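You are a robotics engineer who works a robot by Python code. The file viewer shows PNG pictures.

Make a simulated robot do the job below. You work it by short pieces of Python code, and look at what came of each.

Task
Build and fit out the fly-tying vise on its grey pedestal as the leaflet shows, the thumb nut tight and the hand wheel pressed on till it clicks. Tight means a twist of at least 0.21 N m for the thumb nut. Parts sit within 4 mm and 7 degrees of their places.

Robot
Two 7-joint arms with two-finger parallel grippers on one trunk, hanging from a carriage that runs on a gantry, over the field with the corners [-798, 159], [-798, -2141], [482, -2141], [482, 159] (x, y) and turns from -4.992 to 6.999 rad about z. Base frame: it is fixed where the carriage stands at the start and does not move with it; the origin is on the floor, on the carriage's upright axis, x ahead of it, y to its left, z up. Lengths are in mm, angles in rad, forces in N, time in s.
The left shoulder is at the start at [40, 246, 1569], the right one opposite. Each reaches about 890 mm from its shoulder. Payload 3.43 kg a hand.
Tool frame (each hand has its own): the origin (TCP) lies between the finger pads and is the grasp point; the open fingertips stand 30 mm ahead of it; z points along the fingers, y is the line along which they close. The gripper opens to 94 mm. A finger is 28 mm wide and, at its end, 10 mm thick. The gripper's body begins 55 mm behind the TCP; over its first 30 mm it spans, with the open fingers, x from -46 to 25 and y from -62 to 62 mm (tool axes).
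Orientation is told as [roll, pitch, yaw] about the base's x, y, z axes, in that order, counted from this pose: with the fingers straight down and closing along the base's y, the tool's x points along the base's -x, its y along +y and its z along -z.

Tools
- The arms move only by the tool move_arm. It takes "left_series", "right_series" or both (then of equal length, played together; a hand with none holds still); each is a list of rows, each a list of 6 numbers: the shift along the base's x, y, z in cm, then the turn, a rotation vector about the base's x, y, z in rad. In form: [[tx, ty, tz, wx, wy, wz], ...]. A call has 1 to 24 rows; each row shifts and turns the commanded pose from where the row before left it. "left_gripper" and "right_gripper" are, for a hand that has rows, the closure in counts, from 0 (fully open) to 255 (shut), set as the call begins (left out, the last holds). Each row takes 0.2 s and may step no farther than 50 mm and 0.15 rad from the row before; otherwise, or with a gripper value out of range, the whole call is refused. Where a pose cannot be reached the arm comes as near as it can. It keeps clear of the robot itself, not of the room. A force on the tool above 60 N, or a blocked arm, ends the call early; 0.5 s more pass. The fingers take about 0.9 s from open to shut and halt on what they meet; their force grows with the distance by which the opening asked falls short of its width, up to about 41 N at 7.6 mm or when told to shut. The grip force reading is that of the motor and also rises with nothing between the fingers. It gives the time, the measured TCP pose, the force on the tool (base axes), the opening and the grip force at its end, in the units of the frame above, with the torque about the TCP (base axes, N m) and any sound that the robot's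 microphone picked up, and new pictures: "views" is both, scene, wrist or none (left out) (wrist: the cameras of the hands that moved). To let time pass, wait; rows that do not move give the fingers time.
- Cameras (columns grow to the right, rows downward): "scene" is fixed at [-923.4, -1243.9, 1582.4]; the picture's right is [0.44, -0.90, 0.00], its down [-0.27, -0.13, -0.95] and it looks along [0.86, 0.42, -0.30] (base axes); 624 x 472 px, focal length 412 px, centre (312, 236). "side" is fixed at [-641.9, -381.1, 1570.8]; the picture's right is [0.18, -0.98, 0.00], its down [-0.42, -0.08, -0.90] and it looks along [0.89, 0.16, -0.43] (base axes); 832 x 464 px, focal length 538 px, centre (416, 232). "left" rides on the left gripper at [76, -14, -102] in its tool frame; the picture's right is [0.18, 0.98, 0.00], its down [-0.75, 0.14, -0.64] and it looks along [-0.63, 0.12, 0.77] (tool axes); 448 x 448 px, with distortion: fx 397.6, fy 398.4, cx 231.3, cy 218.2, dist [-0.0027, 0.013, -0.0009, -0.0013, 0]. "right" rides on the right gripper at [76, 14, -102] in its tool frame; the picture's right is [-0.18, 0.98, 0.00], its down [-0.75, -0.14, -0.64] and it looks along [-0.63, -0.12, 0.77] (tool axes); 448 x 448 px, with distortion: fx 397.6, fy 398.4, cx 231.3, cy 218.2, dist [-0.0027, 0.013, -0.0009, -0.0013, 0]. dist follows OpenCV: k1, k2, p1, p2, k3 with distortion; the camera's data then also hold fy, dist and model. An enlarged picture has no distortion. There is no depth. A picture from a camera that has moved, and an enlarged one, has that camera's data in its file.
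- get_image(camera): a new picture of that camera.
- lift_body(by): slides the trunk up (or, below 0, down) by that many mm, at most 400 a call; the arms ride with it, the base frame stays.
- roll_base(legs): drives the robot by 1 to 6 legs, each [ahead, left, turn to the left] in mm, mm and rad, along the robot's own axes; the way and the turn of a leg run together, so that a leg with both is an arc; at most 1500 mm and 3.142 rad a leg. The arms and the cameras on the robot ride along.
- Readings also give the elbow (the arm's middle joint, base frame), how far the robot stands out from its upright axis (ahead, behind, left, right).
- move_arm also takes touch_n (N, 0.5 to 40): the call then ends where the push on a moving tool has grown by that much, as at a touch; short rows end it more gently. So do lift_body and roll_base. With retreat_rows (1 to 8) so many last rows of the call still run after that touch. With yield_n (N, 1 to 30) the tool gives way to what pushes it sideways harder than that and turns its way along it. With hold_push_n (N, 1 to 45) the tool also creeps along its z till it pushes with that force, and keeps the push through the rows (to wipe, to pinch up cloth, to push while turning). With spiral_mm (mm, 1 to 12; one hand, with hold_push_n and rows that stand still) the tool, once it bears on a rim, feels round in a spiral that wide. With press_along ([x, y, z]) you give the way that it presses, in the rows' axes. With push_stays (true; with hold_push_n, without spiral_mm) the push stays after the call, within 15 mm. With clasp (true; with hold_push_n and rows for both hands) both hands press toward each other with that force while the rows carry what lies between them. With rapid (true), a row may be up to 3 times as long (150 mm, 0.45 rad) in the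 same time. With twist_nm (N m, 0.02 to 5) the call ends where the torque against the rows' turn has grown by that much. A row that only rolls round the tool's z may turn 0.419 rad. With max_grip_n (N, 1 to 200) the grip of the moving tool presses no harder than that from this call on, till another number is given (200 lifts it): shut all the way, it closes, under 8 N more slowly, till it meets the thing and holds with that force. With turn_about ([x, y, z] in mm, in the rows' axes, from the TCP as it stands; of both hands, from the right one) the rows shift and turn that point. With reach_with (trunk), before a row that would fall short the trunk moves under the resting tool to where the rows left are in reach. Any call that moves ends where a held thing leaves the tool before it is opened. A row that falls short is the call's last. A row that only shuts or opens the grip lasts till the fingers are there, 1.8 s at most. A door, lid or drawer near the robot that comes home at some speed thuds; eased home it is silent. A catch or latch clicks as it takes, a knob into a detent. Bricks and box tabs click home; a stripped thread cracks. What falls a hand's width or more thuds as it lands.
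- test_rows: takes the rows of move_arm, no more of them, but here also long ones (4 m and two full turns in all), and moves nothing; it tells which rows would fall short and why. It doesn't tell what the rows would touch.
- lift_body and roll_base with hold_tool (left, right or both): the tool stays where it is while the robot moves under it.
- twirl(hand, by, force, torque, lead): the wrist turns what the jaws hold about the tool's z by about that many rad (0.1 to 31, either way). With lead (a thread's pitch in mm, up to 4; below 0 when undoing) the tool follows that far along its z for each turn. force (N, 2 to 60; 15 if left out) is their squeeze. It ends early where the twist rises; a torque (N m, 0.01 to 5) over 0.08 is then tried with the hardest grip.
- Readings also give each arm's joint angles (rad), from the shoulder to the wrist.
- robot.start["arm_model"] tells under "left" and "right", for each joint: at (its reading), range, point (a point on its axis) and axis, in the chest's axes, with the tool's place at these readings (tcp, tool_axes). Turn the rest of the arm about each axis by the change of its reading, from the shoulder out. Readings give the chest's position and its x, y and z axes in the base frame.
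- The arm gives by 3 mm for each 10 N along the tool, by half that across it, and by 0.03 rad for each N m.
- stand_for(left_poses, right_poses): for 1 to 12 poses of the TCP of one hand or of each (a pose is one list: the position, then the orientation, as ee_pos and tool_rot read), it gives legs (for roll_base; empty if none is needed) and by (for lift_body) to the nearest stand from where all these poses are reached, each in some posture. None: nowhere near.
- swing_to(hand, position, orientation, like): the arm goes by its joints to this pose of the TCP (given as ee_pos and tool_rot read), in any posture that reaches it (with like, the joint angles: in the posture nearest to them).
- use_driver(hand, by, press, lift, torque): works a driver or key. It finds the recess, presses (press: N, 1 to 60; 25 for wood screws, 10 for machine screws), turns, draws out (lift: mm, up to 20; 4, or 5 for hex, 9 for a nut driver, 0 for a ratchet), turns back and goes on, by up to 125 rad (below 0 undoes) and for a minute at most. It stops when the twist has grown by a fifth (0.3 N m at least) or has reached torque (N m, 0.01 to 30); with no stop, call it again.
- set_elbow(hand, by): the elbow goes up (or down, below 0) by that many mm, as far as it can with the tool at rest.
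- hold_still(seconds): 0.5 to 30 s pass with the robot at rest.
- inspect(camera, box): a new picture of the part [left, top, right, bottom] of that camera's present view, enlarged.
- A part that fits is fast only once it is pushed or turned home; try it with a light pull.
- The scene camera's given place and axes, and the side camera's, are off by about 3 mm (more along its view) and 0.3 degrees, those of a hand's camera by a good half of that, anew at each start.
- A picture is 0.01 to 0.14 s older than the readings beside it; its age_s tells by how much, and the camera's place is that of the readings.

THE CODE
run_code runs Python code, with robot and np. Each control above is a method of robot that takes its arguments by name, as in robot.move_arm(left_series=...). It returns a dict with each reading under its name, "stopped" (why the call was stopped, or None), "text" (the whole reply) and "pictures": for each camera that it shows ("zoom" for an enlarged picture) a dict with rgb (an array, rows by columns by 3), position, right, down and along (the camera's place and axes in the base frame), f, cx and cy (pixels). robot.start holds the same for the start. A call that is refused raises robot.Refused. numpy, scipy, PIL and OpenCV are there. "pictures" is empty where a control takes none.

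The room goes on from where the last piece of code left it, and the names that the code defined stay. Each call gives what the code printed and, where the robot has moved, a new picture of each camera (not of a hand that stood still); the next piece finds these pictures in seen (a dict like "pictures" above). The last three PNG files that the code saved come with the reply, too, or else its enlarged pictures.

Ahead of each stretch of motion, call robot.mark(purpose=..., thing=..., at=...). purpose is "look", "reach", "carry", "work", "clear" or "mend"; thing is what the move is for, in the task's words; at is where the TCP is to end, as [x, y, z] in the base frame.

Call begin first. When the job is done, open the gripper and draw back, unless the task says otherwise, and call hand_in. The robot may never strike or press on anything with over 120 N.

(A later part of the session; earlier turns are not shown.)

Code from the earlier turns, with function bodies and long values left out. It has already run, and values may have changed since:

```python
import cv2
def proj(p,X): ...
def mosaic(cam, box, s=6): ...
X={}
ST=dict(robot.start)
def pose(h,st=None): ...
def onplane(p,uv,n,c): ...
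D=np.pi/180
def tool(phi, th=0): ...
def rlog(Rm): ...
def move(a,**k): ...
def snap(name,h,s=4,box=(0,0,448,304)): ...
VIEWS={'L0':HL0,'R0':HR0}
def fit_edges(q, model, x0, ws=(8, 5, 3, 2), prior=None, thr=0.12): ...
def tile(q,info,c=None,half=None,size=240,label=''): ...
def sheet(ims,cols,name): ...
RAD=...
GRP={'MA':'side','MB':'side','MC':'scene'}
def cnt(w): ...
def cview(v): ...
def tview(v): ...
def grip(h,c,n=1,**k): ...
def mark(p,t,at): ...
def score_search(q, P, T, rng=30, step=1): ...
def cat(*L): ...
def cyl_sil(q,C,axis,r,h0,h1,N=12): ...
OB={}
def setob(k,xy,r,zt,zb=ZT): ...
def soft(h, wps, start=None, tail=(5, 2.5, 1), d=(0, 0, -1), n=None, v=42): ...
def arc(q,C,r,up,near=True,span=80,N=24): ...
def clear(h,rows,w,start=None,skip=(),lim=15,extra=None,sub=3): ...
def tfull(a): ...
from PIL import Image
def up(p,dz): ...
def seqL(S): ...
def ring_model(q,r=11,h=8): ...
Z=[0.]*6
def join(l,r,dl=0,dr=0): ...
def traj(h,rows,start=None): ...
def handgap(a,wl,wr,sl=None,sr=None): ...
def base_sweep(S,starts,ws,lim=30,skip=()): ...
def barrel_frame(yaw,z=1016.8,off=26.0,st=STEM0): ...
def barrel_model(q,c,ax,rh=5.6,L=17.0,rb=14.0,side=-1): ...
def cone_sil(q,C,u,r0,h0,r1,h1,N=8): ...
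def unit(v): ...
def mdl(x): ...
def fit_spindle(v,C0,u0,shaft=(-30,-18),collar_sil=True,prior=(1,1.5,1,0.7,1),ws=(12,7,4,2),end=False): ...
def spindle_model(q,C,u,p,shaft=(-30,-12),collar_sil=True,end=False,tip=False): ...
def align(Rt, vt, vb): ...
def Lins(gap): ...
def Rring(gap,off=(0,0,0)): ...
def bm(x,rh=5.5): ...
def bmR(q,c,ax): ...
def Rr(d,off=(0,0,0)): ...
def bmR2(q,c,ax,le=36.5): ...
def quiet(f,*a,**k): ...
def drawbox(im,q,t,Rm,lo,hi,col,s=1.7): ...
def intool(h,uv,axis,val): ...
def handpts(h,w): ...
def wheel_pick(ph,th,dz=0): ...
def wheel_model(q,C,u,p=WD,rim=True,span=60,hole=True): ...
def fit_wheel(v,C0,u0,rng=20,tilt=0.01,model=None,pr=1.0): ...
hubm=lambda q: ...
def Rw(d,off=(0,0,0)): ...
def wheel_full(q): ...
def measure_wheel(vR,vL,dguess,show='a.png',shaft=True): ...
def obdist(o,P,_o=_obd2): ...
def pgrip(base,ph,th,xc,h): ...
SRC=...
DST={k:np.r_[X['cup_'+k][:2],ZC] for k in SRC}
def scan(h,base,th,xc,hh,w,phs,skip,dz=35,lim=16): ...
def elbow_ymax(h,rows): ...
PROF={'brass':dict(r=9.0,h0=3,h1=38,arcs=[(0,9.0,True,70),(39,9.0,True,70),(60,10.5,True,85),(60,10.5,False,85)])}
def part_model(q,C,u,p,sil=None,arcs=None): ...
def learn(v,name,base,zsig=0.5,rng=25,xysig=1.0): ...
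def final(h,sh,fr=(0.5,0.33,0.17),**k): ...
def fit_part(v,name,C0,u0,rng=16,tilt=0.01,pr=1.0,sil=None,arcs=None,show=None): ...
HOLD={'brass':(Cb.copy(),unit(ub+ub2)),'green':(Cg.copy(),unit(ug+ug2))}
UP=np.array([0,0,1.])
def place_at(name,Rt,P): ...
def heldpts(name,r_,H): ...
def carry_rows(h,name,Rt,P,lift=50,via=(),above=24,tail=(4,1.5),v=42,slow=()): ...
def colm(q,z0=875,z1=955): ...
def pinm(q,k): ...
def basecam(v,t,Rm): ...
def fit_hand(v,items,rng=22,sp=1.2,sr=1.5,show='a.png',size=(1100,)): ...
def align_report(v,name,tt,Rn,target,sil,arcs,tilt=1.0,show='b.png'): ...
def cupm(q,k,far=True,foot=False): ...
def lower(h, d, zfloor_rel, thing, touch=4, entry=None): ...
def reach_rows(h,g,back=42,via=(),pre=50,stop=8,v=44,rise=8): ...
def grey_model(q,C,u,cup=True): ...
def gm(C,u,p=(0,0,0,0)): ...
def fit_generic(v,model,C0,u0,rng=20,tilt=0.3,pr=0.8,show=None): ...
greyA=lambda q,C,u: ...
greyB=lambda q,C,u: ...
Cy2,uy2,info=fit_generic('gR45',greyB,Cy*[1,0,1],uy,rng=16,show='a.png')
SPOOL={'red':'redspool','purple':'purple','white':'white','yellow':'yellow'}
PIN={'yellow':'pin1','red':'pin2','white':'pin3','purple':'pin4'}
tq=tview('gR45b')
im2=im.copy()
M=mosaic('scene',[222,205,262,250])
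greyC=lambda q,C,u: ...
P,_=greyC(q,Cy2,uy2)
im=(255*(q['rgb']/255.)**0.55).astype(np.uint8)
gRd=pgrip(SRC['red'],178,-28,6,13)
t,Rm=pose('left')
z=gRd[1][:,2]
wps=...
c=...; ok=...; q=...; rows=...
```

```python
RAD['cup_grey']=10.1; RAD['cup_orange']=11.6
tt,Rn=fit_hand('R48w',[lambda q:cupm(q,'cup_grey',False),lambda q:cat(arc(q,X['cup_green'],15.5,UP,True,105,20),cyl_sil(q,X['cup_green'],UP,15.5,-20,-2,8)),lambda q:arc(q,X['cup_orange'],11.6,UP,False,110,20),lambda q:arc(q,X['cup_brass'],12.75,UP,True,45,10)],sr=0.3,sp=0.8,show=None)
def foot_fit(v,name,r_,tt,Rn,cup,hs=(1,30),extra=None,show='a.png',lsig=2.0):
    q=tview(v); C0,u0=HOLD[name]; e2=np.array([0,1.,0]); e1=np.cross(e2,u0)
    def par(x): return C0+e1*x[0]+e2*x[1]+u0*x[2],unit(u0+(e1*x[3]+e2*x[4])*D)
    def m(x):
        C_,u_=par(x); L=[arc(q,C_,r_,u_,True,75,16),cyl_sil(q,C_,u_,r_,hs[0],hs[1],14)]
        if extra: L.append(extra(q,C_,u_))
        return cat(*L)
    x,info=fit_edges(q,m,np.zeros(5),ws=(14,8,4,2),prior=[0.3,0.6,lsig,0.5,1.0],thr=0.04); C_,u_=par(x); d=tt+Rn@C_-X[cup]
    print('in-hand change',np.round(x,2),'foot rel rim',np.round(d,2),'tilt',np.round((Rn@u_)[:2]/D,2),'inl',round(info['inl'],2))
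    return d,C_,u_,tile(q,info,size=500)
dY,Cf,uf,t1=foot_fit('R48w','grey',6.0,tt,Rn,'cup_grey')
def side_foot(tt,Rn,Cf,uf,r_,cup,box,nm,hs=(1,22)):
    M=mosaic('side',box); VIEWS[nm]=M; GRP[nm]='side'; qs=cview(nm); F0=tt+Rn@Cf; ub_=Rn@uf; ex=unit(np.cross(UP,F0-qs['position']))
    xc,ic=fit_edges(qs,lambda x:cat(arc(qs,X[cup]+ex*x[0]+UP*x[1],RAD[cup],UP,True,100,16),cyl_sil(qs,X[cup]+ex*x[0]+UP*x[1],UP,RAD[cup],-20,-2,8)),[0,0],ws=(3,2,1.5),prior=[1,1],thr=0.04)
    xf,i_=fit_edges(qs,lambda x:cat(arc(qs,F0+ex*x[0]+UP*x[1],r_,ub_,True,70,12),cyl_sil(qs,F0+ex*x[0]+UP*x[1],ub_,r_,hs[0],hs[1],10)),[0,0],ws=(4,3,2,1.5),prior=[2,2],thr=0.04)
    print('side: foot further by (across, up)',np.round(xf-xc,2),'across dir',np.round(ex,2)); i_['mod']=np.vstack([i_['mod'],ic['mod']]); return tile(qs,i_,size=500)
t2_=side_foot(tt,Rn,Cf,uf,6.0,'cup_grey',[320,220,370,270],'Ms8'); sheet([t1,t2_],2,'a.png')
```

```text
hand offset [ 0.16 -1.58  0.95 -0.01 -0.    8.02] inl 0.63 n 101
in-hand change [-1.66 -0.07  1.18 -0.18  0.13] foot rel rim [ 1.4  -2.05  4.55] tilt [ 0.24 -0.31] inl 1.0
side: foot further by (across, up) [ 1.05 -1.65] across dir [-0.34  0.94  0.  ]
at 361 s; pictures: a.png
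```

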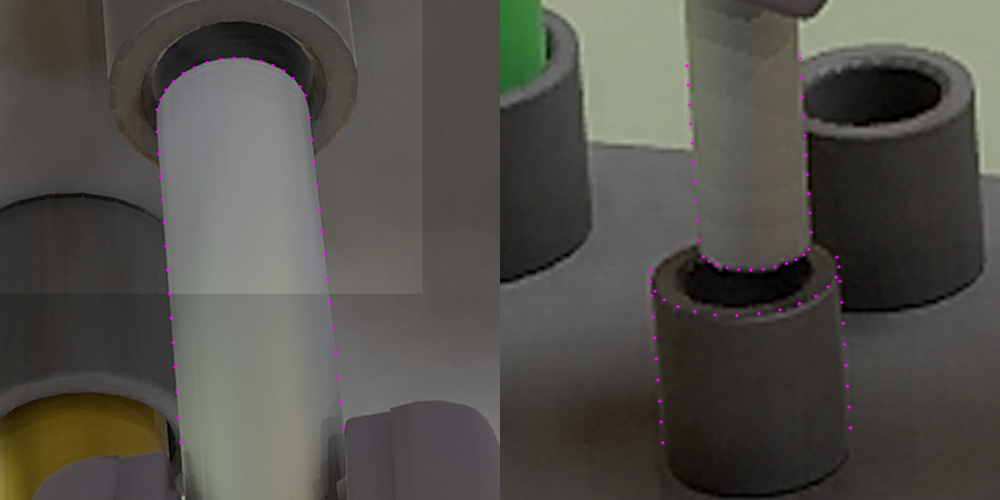

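```python
def side_foot(v,tt,Rn,Cf,uf,r_,cup,box,nm,hs=(1,22),target=None):
    if box: M=mosaic('side',box); VIEWS[nm]=M; GRP[nm]='side'
    qs=cview(nm); F0=tt+Rn@Cf; ub_=Rn@uf; ex=unit(np.cross(UP,F0-qs['position']))
    tm=target or (lambda o:cat(arc(qs,X[cup]+o,RAD[cup],UP,True,100,16),cyl_sil(qs,X[cup]+o,UP,RAD[cup],-20,-2,8)))
    xc,ic=fit_edges(qs,lambda x:tm(ex*x[0]+UP*x[1]),[0,0],ws=(3,2,1.5),prior=[1,1],thr=0.04)
    xf,i_=fit_edges(qs,lambda x:cat(arc(qs,F0+ex*x[0]+UP*x[1],r_,ub_,True,70,12),cyl_sil(qs,F0+ex*x[0]+UP*x[1],ub_,r_,hs[0],hs[1],10)),[0,0],ws=(4,3,2,1.5),prior=[2,2],thr=0.04)
    dH=F0-X[cup]; dS=dH+ex*(xf-xc)[0]+UP*(xf-xc)[1]; rH=unit(Rn@(Cf-tview(v)['position'])); rS=unit(F0-qs['position'])
    s_=np.linalg.lstsq(np.c_[rH,-rS],dS-dH,rcond=None)[0]; A_,B_=dH+s_[0]*rH,dS+s_[1]*rS
    print('two views:',np.round(A_,2),np.round(B_,2),'slide',np.round(s_,2)); i_['mod']=np.vstack([i_['mod'],ic['mod']]); return (A_*2+B_)/3,tile(qs,i_,size=500)
d,_=side_foot('R48w',tt,Rn,Cf,uf,6.0,'cup_grey',None,'Ms8')
if np.linalg.norm(d[:2])<2 and 1<d[2]<6:
    r=lower('right',d*[0.6,0.6,1],-22.6,'grey tool',touch=6)
    q=snap('R49','right',s=4,box=(168,0,280,224)); Image.fromarray((255*(q['rgb']/255.)**0.6).astype(np.uint8)).save('a.png')
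```

```text
two views: [ 0.78 -0.88  3.31] [ 0.75 -1.17  3.06] slide [ 1.81 -0.35]
t 363.8 stopped: None
  right [597.2, 63.7, 929.3] [-0.002, -0.519, 2.18] F [-0.4, 3.0, 1.1] T [0.15, 0.01, 0.0] open 11.6 41.3 q [0.12, 0.405, -1.04, 1.578, -0.552, -0.661, 0.227]
  > right joints allow a turn about the tool's z of: [2.443, -4.363]
  > stops so far: 1
went [ -0.6   1.3 -25.3] foot rel rim z -22.1
at 364 s; pictures: scene, right, side, a.png
```

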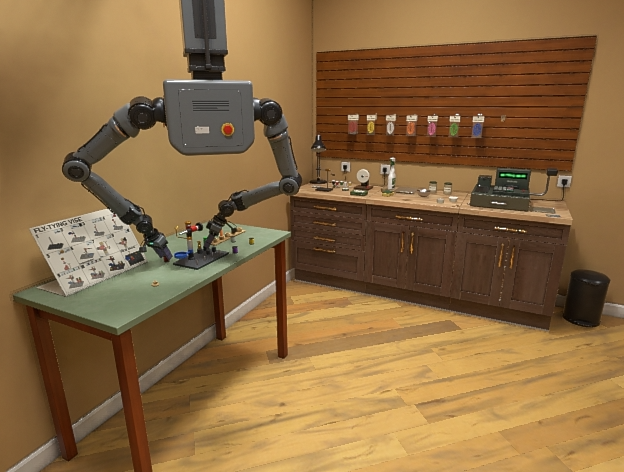

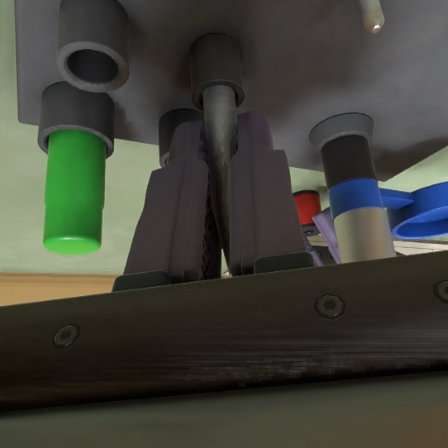

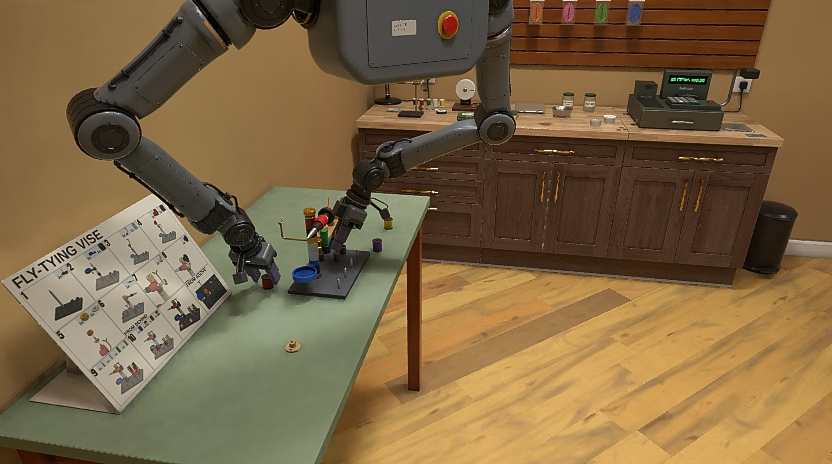

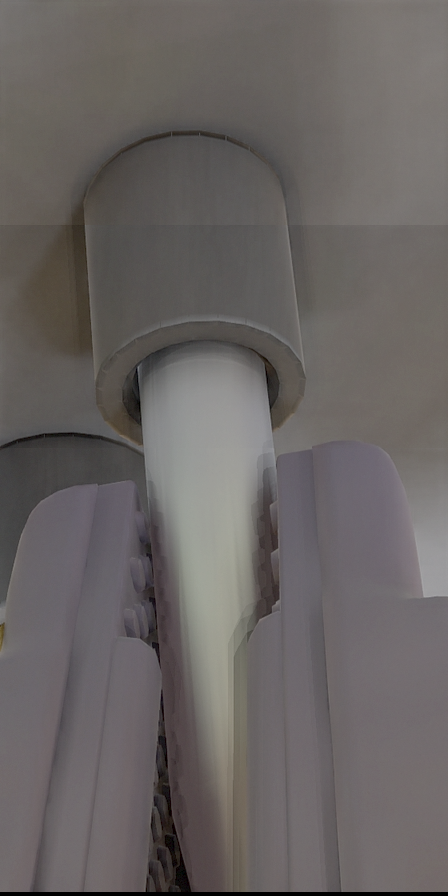

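```python
setob('grey_in',DST['grey'],6,954)
gO=pgrip(SRC['orange'],-90,-30,8,38); zO=gO[1][:,2]
rows,wps=reach_rows('right',gO,back=46,rise=6,via=[(np.array([720,55,985.]),tool(-72,-30),60)],pre=56)
ok=tfull({'right_series':rows}); c=clear('right',rows,31,lim=14); print(len(rows),ok,c)
if ok=='OK' and c>4:
    mark('clear','grey tool',wps[0][0]); grip('right',cnt(31))
    mark('reach','orange tool',wps[-1][0]); r=move({'right_series':rows}); print(pose('right')[0]-wps[-1][0])
    q=snap('R50','right',s=4,box=(168,10,280,300))
    t,Rm=pose('right'); q=tview('R50'); u0=Rm.T@UP; C0=Rm.T@(SRC['orange']-t)
    def om(q,C,u,p=(0,0,0,0)): return cat(cyl_sil(q,C,u,7.5+p[0],24,54,14),cone_sil(q,C,u,7.5+p[0],57+p[1],1.8,68+p[2],8),cyl_sil(q,C,u,1.0,72,88,8),arc(q,C+u*19,13.5+p[3],u,True,100,20),cyl_sil(q,C,u,13.5+p[3],2,17,6))
    sh_,sc=score_search(q,*om(q,C0,u0),rng=30); C1=onplane(q,proj(q,C0)+sh_,u0,u0@C0)
    x,info=fit_edges(q,lambda x:om(q,C1+Rm.T@x[:3],unit(u0+Rm.T@np.r_[x[3:5]*D,0]),x[5:]),np.zeros(9),ws=(10,6,3,2),prior=[1,1,0.6,0.5,0.5,0.05,2,2,0.1],thr=0.04)
    Co=C1+Rm.T@x[:3]; uo=unit(u0+Rm.T@np.r_[x[3:5]*D,0]); OP=x[5:].copy(); print('orange at',t+Rm@Co,SRC['orange'],x[3:],info['inl']); sheet([tile(q,info,size=800)],1,'a.png')
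```

```text
close: {('finger', 'grey_in'): (-1.3, 2), ('finger', 'orangetip'): (5.2, 8)}
11 OK -1.3
at 364 s; pictures: scene, side
```

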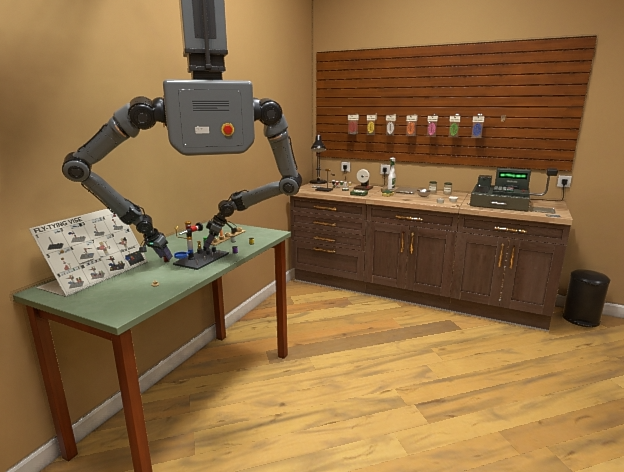

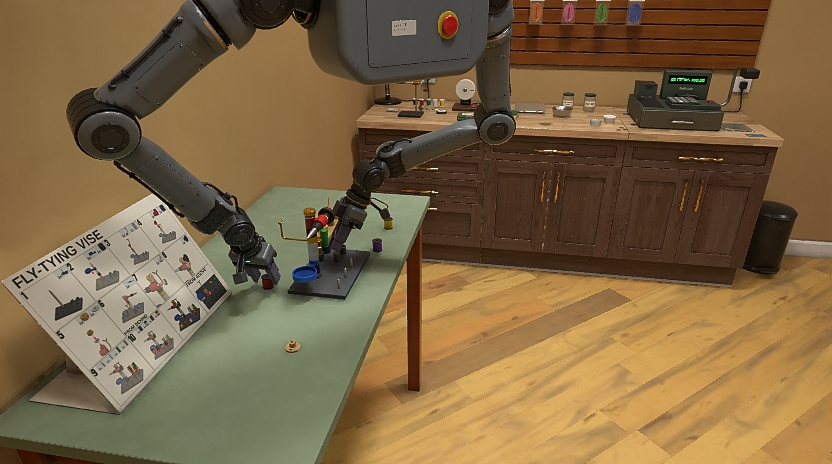

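```python
def reach_rows(h,g,out=46,rise=30,via=(),pre=50,stop=8,v=44):
    t,Rm=pose(h); z=g[1][:,2]; e=-Rm[:,2].copy(); e[2]=0; e=unit(e)
    wps=[(t+e*out+[0,0,rise],Rm,20)]+list(via)+[(g[0]-z*pre+[0,0,6],g[1],28),(g[0]-z*stop,g[1])]
    return soft(h,wps,tail=(4,1.5),d=z,v=v),wps
rows,wps=reach_rows('right',gO,out=48,rise=26,via=[(np.array([790,85,965.]),tool(-85,-30),50)],pre=44)
ok=tfull({'right_series':rows}); c=clear('right',rows,31,lim=14); print(len(rows),ok,c)
if ok=='OK' and c>4:
    mark('clear','grey tool',wps[0][0]); grip('right',cnt(31))
    mark('reach','orange tool',wps[-1][0]); r=move({'right_series':rows}); print(pose('right')[0]-wps[-1][0])
    q=snap('R50','right',s=4,box=(168,10,280,300))
    t,Rm=pose('right'); q=tview('R50'); u0=Rm.T@UP; C0=Rm.T@(SRC['orange']-t)
    def om(q,C,u,p=(0,0,0,0)): return cat(cyl_sil(q,C,u,7.5+p[0],24,54,14),cone_sil(q,C,u,7.5+p[0],57+p[1],1.8,68+p[2],8),cyl_sil(q,C,u,1.0,72,88,8),arc(q,C+u*19,13.5+p[3],u,True,100,20),cyl_sil(q,C,u,13.5+p[3],2,17,6))
    sh_,sc=score_search(q,*om(q,C0,u0),rng=30); C1=onplane(q,proj(q,C0)+sh_,u0,u0@C0)
    x,info=fit_edges(q,lambda x:om(q,C1+Rm.T@x[:3],unit(u0+Rm.T@np.r_[x[3:5]*D,0]),x[5:]),np.zeros(9),ws=(10,6,3,2),prior=[1,1,0.6,0.5,0.5,0.05,2,2,0.1],thr=0.04)
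    Co=C1+Rm.T@x[:3]; uo=unit(u0+Rm.T@np.r_[x[3:5]*D,0]); OP=x[5:].copy(); print('orange at',t+Rm@Co,SRC['orange'],x[3:],info['inl']); sheet([tile(q,info,size=800)],1,'a.png')
```

```text
close: {('finger', 'grey_in'): (7.2, 2), ('finger', 'orangetip'): (4.8, 8)}
11 OK 4.8
t 364.7 stopped: None
  right [594.0, 60.9, 928.9] [-0.003, -0.509, 2.179] F [-0.6, -0.4, 0.2] T [0.01, -0.01, 0.03] open 31.4 0.1 q [0.12, 0.403, -1.042, 1.578, -0.553, -0.672, 0.229]
  > right joints allow a turn about the tool's z of: [2.443, -4.363]
  > stops so far: 1
t 367.1 stopped: None
  right [827.3, 155.6, 934.0] [-0.001, -0.518, 1.575] F [0.4, -0.8, 0.2] T [0.01, 0.01, -0.03] open 31.4 0.2 q [0.351, 0.312, -0.787, 1.19, -0.531, -0.586, 0.497]
  > right joints allow a turn about the tool's z of: [2.269, -4.887]
  > stops so far: 1
[-0.32 -1.35  1.09]
orange at [828.87 169.19 857.93] [827.62 169.02 858.  ] [-0.08  0.39 -0.01 -2.94 -0.09  0.01] 0.9021739130434783
at 367 s; pictures: scene, right, side, a.png
```

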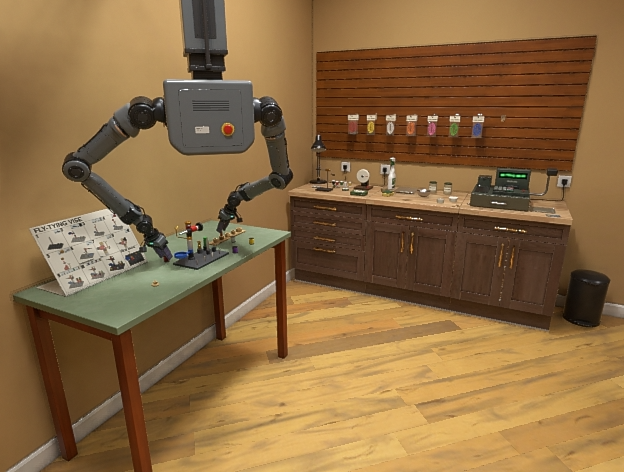

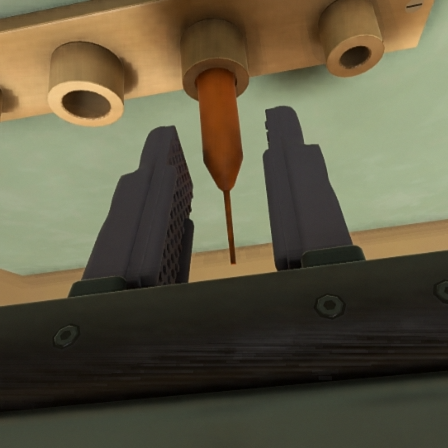

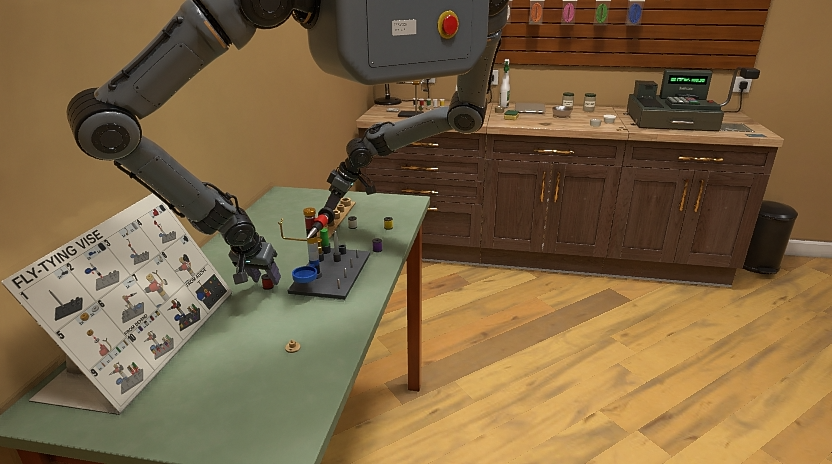

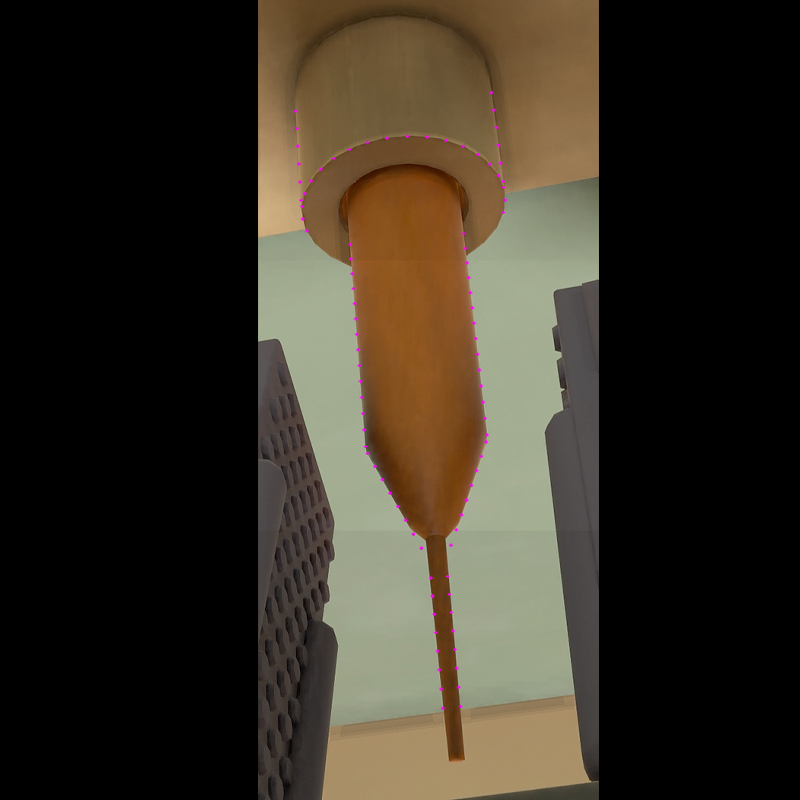

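```python
desO=np.array([8,0,30.])-36.5*uo; sh=Rm@(Co-desO); nom=8*zO+[0,0,-1.5]; sh=nom+0.65*(sh-nom); print(sh)
mark('reach','orange tool',t+sh); r=final('right',sh)
orA=lambda q,C,u:cat(cyl_sil(q,C,u,7.49,24,52,14),cone_sil(q,C,u,7.49,54.1,2.6,66,8),cyl_sil(q,C,u,1.0,72,88,8),arc(q,C+u*19,13.5,u,True,100,20),cyl_sil(q,C,u,13.5,2,17,6))
snap('R51','right',s=4,box=(168,10,280,300)); Co,uo,info=fit_generic('R51',orA,desO,uo,rng=26); print(Co-desO,info['inl'])
if abs(Co[1])<2.2 and info['inl']>0.7:
    t,Rm=pose('right'); sh=Rm[:,1]*0.7*Co[1]*(abs(Co[1])>0.7)
    r=move({'right_series':[[float(k) for k in np.r_[sh/10,0,0,0]],Z,Z,Z],'right_gripper':255},max_grip_n=25)
    orB=lambda q,C,u:cat(cyl_sil(q,C,u,7.49,22,32,8),arc(q,C+u*19,13.5,u,True,100,20),cyl_sil(q,C,u,13.5,2,17,6))
    snap('gR51','right',s=4,box=(168,10,280,230)); Co2,uo2,info=fit_generic('gR51',orB,Co*[1,0,1],uo,rng=16,show='a.png'); print(Co2-desO,info['inl'],ST['right_opening'])
    if 13<ST['right_opening']<15:
        HOLD['orange']=(Co2*[1,0,1],unit(uo2+Rm.T@UP)); OB.pop('orangetip',None)
        rows,g=carry_rows('right','orange',tool(-72,-30),np.r_[X['cup_orange'][:2],885.5+6],lift=56,above=26,v=40,slow=(5,9,12),via=[(np.array([730,70,982.]),tool(-80,-30),50)])
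        ok=tfull({'right_series':rows}); c=clear('right',rows,15,lim=18,extra=heldpts('orange',7.5,60),skip=('rack2',)); print(len(rows),ok,c)
        if ok=='OK' and c>3.5:
            mark('carry','orange tool',g[0]); r=move({'right_series':rows}); print(pose('right')[0]-g[0],rlog(pose('right')[1]@g[1].T)/D)
            q=snap('R52w','right',s=4,box=(112,0,448,224))
            tt,Rn=fit_hand('R52w',[lambda q:cupm(q,'cup_orange',False),lambda q:cat(arc(q,X['cup_grey'],10.1,UP,True,100,20),cyl_sil(q,X['cup_grey'],UP,10.1,-20,-2,8)),lambda q:arc(q,X['cup_brass'],12.75,UP,True,45,10)],sr=0.2,sp=0.8,show='c.png')
            dO,Cf,uf,t1=foot_fit('R52w','orange',7.49,tt,Rn,'cup_orange')
            d,t2_=side_foot('R52w',tt,Rn,Cf,uf,7.49,'cup_orange',[320,215,370,265],'Ms9'); sheet([t1,t2_],2,'b.png')
```

```text
[ 0.99  5.26 -9.15]
t 368.0 stopped: None
  right [827.4, 160.8, 923.6] [0.001, -0.518, 1.575] F [0.5, 0.1, 0.4] T [-0.03, -0.01, 0.01] open 31.4 0.1 q [0.368, 0.288, -0.798, 1.126, -0.511, -0.559, 0.473]
  > right joints allow a turn about the tool's z of: [2.094, -4.887]
  > stops so far: 1
[-1.18  0.16 -0.18] 0.9239130434782609
t 370.0 stopped: None
  right [827.6, 160.3, 923.6] [0.002, -0.518, 1.571] F [0.2, -0.4, 0.6] T [0.0, 0.0, -0.01] open 13.4 24.0 q [0.365, 0.288, -0.796, 1.129, -0.506, -0.562, 0.476]
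  > right joints allow a turn about the tool's z of: [2.094, -4.887]
  > stops so far: 1
[-1.4   0.46 -0.36] 0.6666666666666666 13.4
close: {('held', 'table'): (9.7, 1), ('held', 'cup_orange'): (6.4, 13), ('finger', 'grey_in'): (17.0, 13)}
13 OK 6.4
t 372.8 stopped: None
  right [642.8, 61.0, 956.2] [0.001, -0.525, 1.887] F [-0.8, 0.1, 0.4] T [0.04, -0.01, -0.01] open 13.5 24.7 q [0.07, 0.48, -0.977, 1.705, -0.435, -0.733, 0.394]
  > right joints allow a turn about the tool's z of: [2.443, -4.538]
  > stops so far: 1
[ 2.53  0.59 -0.79] [0.18 0.09 0.15]
hand offset [-1.37 -1.01 -0.22  0.02 -0.   -0.02] inl 0.57 n 82
in-hand change [ 0.18 -0.05  0.39 -0.04 -0.07] foot rel rim [ 1.02 -0.04  5.46] tilt [ 0.18 -0.2 ] inl 0.98
two views: [0.72 1.5  4.03] [0.53 0.54 3.03] slide [ 2.12 -0.31]
at 373 s; pictures: scene, right, side, a.png, c.png, b.png
```

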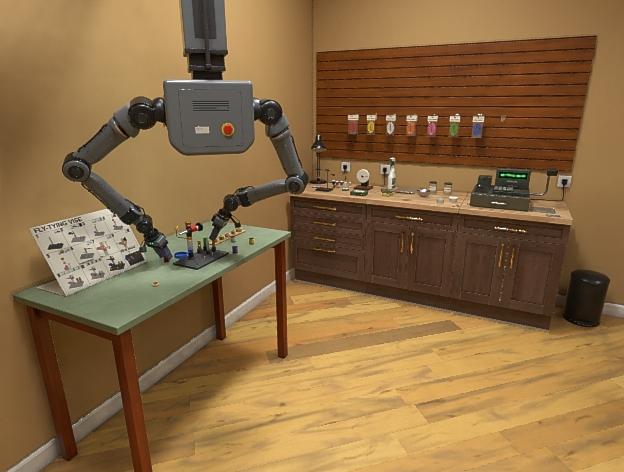

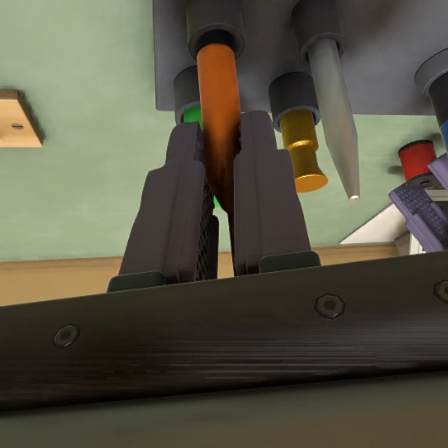

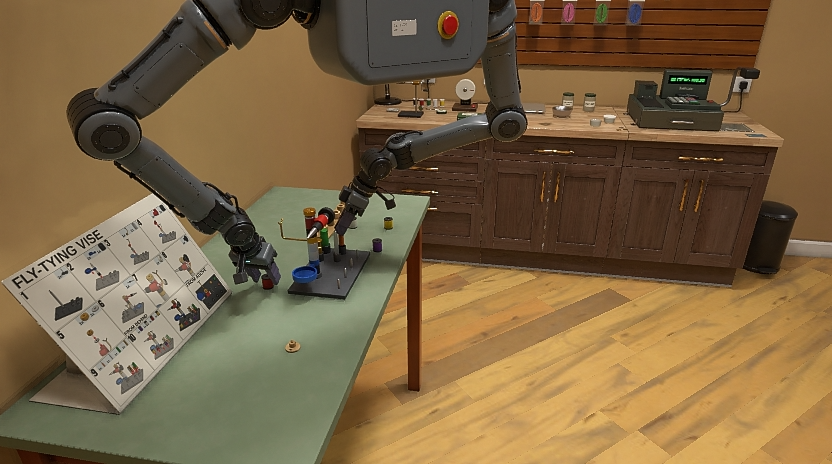

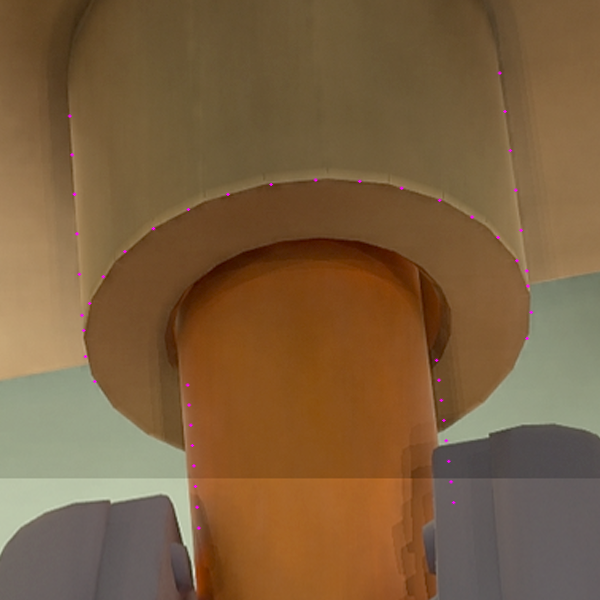

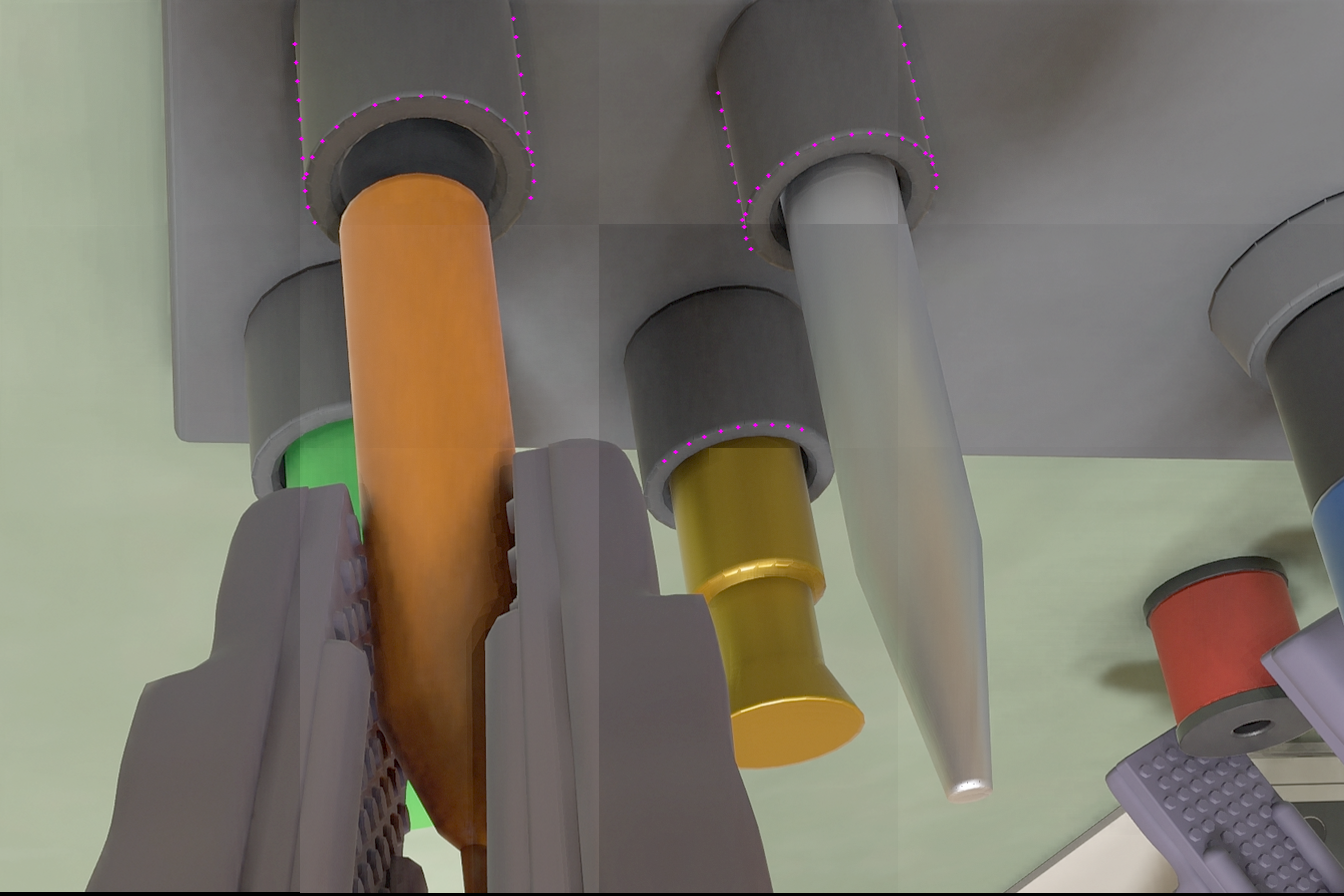

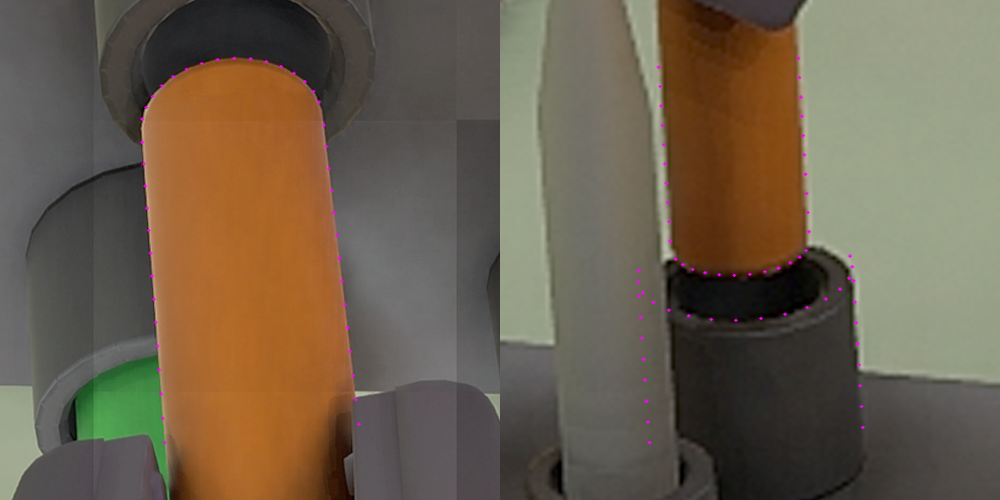

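```python
r=lower('right',np.array([0.8,0.3,5.1]),-22.6,'orange tool',touch=6)
q=snap('R53','right',s=4,box=(168,0,280,200)); Image.fromarray((255*(q['rgb']/255.)**0.6).astype(np.uint8)).save('b.png')
PROF['spool']=dict(r=13.2,h0=6,h1=26,arcs=[(0,13.9,True,75),(32,13.9,True,85),(32,13.9,False,85),(29,13.9,True,70)])
Cs,us=learn('L47','spool',SRC['red'],zsig=0.5)
t,Rm=pose('left'); desP=lambda u:np.array([6,0,30.])-13*u; print('shift',Rm@(Cs-desP(us)),8*gRd[1][:,2])
```

```text
t 375.5 stopped: None
  right [639.8, 59.7, 930.7] [0.001, -0.525, 1.887] F [0.4, -0.2, 0.7] T [0.02, -0.04, 0.02] open 13.5 24.4 q [0.07, 0.457, -1.004, 1.618, -0.375, -0.675, 0.342]
  > right joints allow a turn about the tool's z of: [2.443, -4.538]
  > stops so far: 1
went [ -3.   -1.3 -25.5] foot rel rim z -20.4
spool at [450.33 207.9  849.3 ] was [448.98 207.72 849.2 ] r 13.45 [(np.float64(0.0), np.float64(13.91)), (np.float64(32.2), np.float64(14.0)), (np.float64(32.1), np.float64(13.98)), (np.float64(29.2), np.float64(13.99))] inl 0.93
shift [ 3.84  0.22 -6.89] [ 3.75 -0.13 -7.06]
at 375 s; pictures: scene, right, side, b.png, a.png
```

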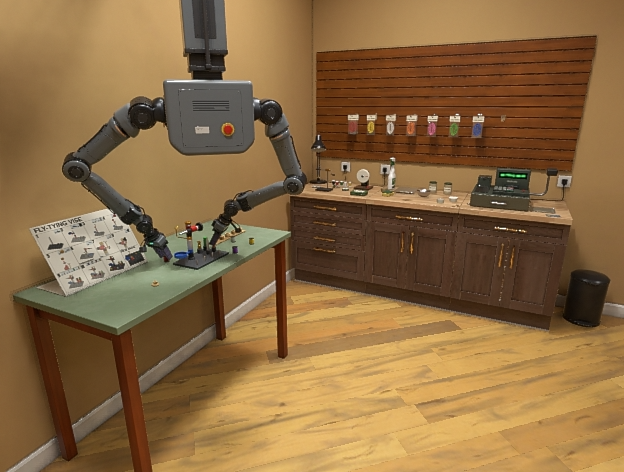

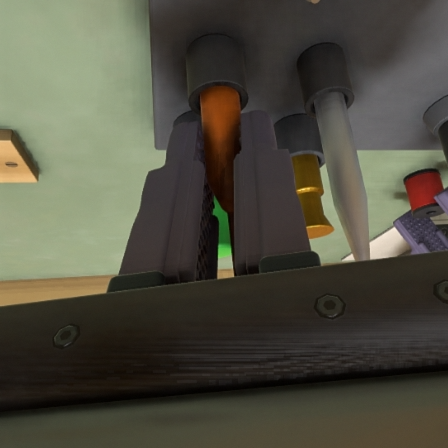

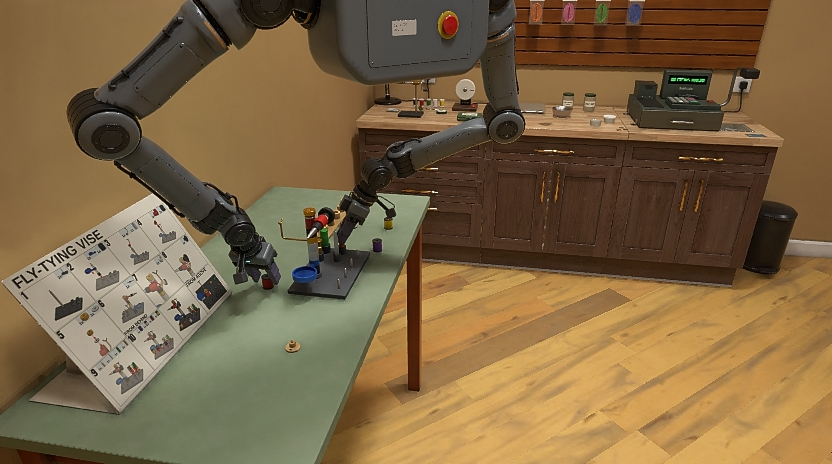

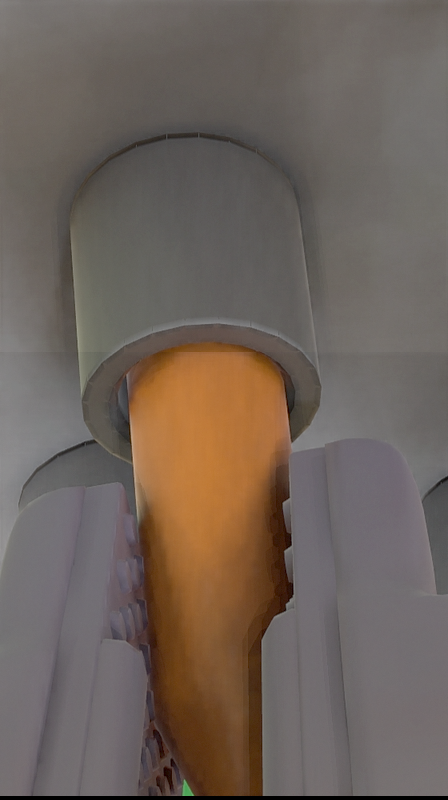

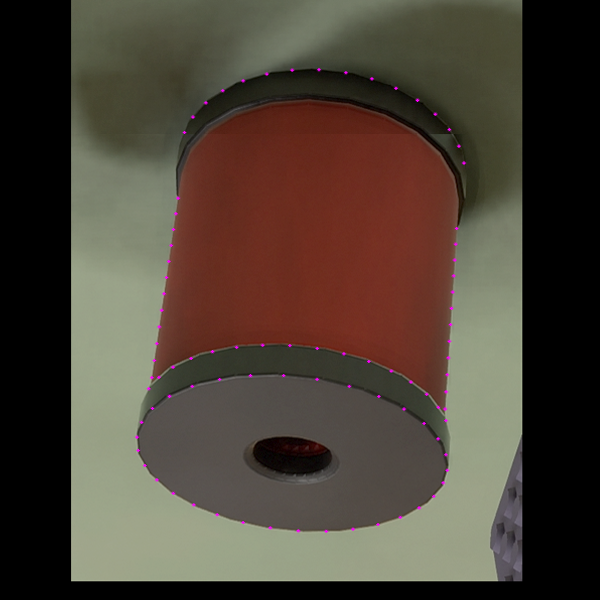

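```python
setob('orange_in',DST['orange'],7.5,932); OB['needle']=('v',DST['orange'][:2].copy(),1.5,930,959)
gP=pgrip(SRC['purple'],-80,-28,6,13); zP=gP[1][:,2]
rows,wps=reach_rows('right',gP,out=48,rise=20,pre=42,v=40)
ok=tfull({'right_series':rows}); c0=clear('right',rows[:1],30,lim=12); c=clear('right',rows,42,lim=14); print(len(rows),ok,c0,c)
if ok=='OK' and c>3 and c0>4:
    mark('clear','orange tool',wps[0][0]); grip('right',cnt(30))
    mark('reach','purple spool',wps[-1][0]); r=move({'right_series':rows,'right_gripper':cnt(42)}); print(pose('right')[0]-wps[-1][0])
    snap('R54','right',s=4,box=(168,50,280,200)); t,Rm=pose('right')
    Cp,up_,info=fit_part('R54','spool',Rm.T@(SRC['purple']-t),Rm.T@UP,rng=26,show='a.png'); print('purple at',t+Rm@Cp,SRC['purple'],info['inl'],'shift',Rm@(Cp-desP(up_)),8*zP)
    M=mosaic('side',[300,195,390,285]); Image.fromarray((255*(M['rgb']/255.)**0.7).astype(np.uint8)).resize((900,900),Image.LANCZOS).save('b.png')
```

```text
close: {('finger', 'grey_in'): (10.7, 1), ('finger', 'orange_in'): (6.8, 1)}
close: {('finger', 'grey_in'): (4.7, 1), ('finger', 'orange_in'): (12.8, 1), ('finger', 'purple'): (6.8, 8)}
8 OK 6.8 4.7
t 376.2 stopped: None
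  right [640.6, 60.5, 929.0] [0.001, -0.525, 1.887] F [-0.1, 0.4, -1.0] T [0.01, -0.01, -0.01] open 29.7 0.0 q [0.072, 0.456, -1.004, 1.614, -0.375, -0.674, 0.34]
  > right joints allow a turn about the tool's z of: [2.443, -4.538]
  > stops so far: 1
t 378.1 stopped: None
  right [700.0, -28.9, 896.7] [0.0, -0.485, 1.743] F [-0.3, -0.4, -0.5] T [0.0, 0.0, 0.0] open 41.5 0.1 q [-0.054, 0.634, -0.934, 1.635, -0.283, -0.557, 0.372]
  > right joints allow a turn about the tool's z of: [3.142, -4.363]
  > stops so far: 1
[ 0.24  0.8  -1.87]
purple at [697.29 -15.64 849.24] [697.58 -17.35 849.2 ] 0.8863636363636364 shift [-1.22  4.71 -5.12] [-0.65  3.7  -7.06]
at 378 s; pictures: scene, right, side, a.png, b.png
```

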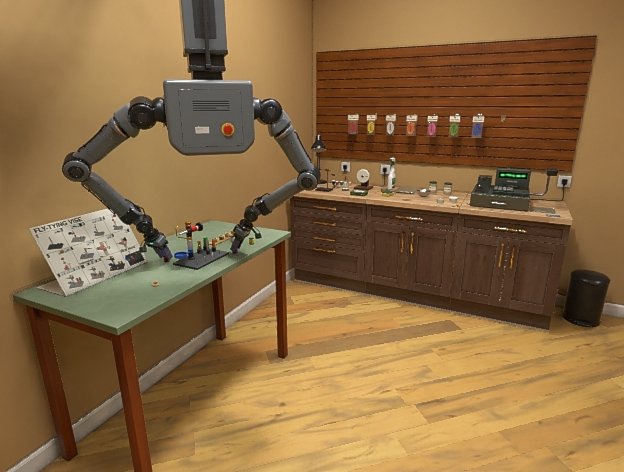

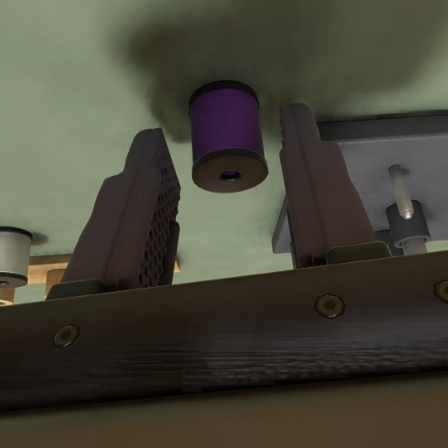

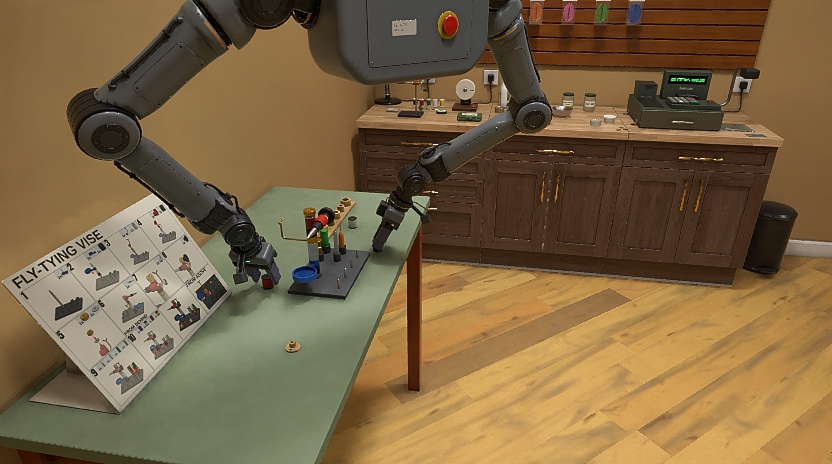

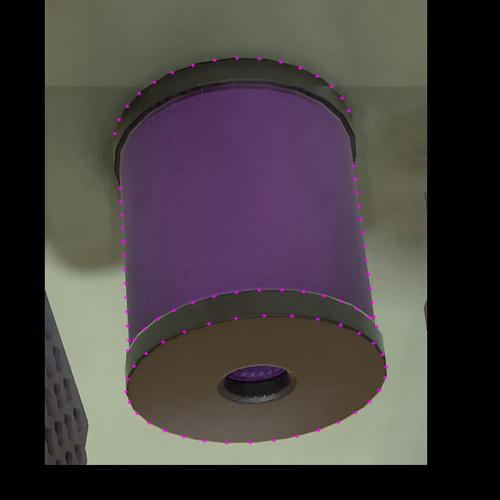

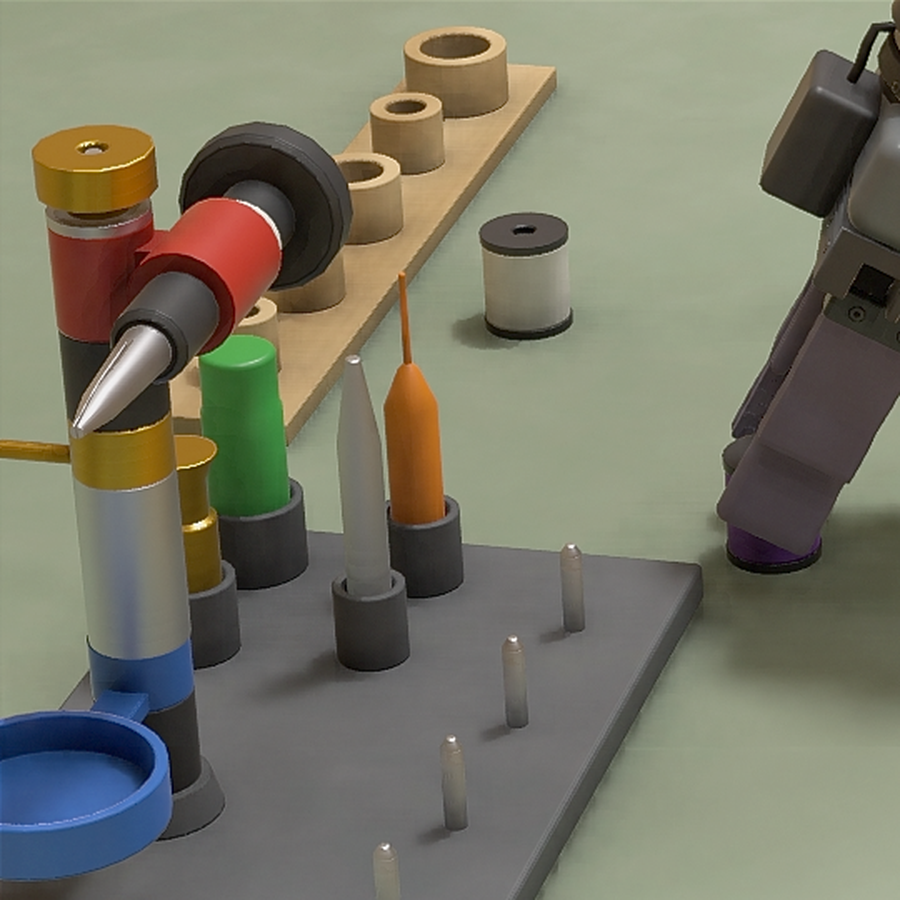

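```python
VN=[60]
def vn(h): VN[0]+=1; return h[0].upper()+str(VN[0])
def grip_spool(h,name,Cp,up_,z):
    t,Rm=pose(h); sh=Rm@(Cp-desP(up_)); nom=8*z; sh=nom+0.65*(sh-nom)
    mark('reach',name+' spool',t+sh); final(h,sh)
    box=(168,55,280,215) if h=='right' else (176,55,288,215); v=vn(h); snap(v,h,s=4,box=box); Cp,up_,info=fit_part(v,'spool',desP(up_),up_,rng=24); print('before grip',np.round(Cp-desP(up_),2),round(info['inl'],2))
    if not(info['inl']>0.6 and np.linalg.norm(Cp-desP(up_))<3.5): return False
    grip(h,255,max_grip_n=22); v=vn(h); snap(v,h,s=4,box=box); C2,u2,info=fit_part(v,'spool',Cp*[1,0,1],up_,rng=12,sil=(4,9),tilt=1.0,show='a.png'); print('held',np.round(C2-desP(up_),2),np.round((u2-up_)/D,2),round(info['inl'],2))
    HOLD[name]=(C2,unit(u2+2*up_)); PROF[name]=PROF['spool']; OB.pop(SPOOL[name],None); return 25<ST[h+'_opening']<28.5
def pinm(q,k,top=881): return cat(cyl_sil(q,np.r_[X[k][:2],0],UP,3.0,865,top,10),arc(q,np.r_[X[k][:2],863.3],3.0,UP,True,70,8))
def carry_spool(h,name,ph,via=(),lift=54,v=38):
    rows,g=carry_rows(h,name,tool(ph,-28),np.r_[X[PIN[name]][:2],889.3+5.5],lift=lift,above=20,v=v,via=via)
    ok=tfull({h+'_series':rows}); c=clear(h,rows,27,lim=16,extra=heldpts(name,14,32)); a=join(rows,[Z]) if h=='left' else join([Z],rows); hg=min(handgap(a,ST['left_opening'],ST['right_opening'])); print(len(rows),ok,c,hg)
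    if not(ok=='OK' and c>3.5 and hg>25): return False
    mark('carry',name+' spool',g[0]); move({h+'_series':rows}); print('landing',pose(h)[0]-g[0]); return True
def measure_spool(h,name,others,box):
    v=vn(h); snap(v,h,s=4,box=(0,0,448,224)); k=PIN[name]
    tt,Rn=fit_hand(v,[lambda q:pinm(q,k)]+others,sr=0.2,sp=0.8,show='c.png',rng=16)
    Cf,uf,info=fit_part(v,name,*HOLD[name],rng=6,tilt=1,pr=0.5,sil=(4,9)); d=tt+Rn@Cf-X[k]; print('slip',np.round(Cf-HOLD[name][0],2),'tilt',np.round((Rn@uf)[:2]/D,2),'foot rel tip',np.round(d,2),'by reading',np.round(pose(h)[0]+pose(h)[1]@Cf-X[k],2))
    try:
        d2,t2_=side_foot(v,tt,Rn,Cf,uf,13.9,k,box,'Ms'+v,hs=(0.3,2.5),target=lambda o:(lambda P,T:(P+o,T))(*pinm(cview('Ms'+v),k,884))); sheet([t2_],1,'b.png')
    except Exception as e: print(repr(e)); d2=None
    return d,d2
cupnear=lambda k:(lambda q:cat(arc(q,X[k],RAD[k],UP,True,80,16),cyl_sil(q,X[k],UP,RAD[k],-20,-2,8)))
if grip_spool('right','purple',Cp,up_,zP) and carry_spool('right','purple',-90):
    d,d2=measure_spool('right','purple',[lambda q:pinm(q,'pin3',884),cupnear('cup_grey')],[330,230,380,280])
```

```text
t 378.9 stopped: None
  right [699.9, -25.3, 889.9] [0.0, -0.485, 1.743] F [0.3, -0.7, 0.4] T [0.03, 0.0, 0.02] open 41.5 0.0 q [-0.045, 0.613, -0.941, 1.606, -0.276, -0.548, 0.361]
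  > right joints allow a turn about the tool's z of: [3.142, -4.363]
  > stops so far: 1
before grip [-0.91 -0.36 -1.11] 0.89
t 380.2 stopped: None
  right [700.0, -25.3, 889.8] [0.0, -0.485, 1.743] F [-0.3, 0.4, 0.6] T [-0.01, 0.0, 0.0] open 25.2 19.5 q [-0.045, 0.613, -0.941, 1.606, -0.276, -0.548, 0.361]
  > right joints allow a turn about the tool's z of: [3.142, -4.363]
  > stops so far: 1
held [-0.87 -0.18 -1.28] [-0.06  0.01  0.03] 0.66
close: {('finger', 'table'): (12.1, 1), ('held', 'table'): (4.4, 1), ('held', 'pin4'): (12.2, 8)}
8 OK 12.2 194
t 382.1 stopped: None
  right [615.0, 10.6, 937.9] [0.001, -0.482, 1.572] F [-0.8, 0.1, -0.8] T [0.0, 0.01, 0.01] open 25.2 19.6 q [-0.108, 0.503, -1.066, 1.772, 0.044, -0.824, 0.33]
  > right joints allow a turn about the tool's z of: [2.269, -4.712]
  > stops so far: 1
landing [-2.1   0.59  2.3 ]
hand offset [-0.17 -0.82 -1.08  0.01  0.02  0.03] inl 0.75 n 88
slip [-0.06  0.04 -0.13] tilt [0.08 0.21] foot rel tip [-2.36 -0.38  6.77] by reading [-2.19  0.44  7.85]
two views: [-2.47 -1.22  7.42] [-2.5  -1.29  7.32] slide [-1.07 -0.46]
at 382 s; pictures: scene, right, side, a.png, c.png, b.png
```

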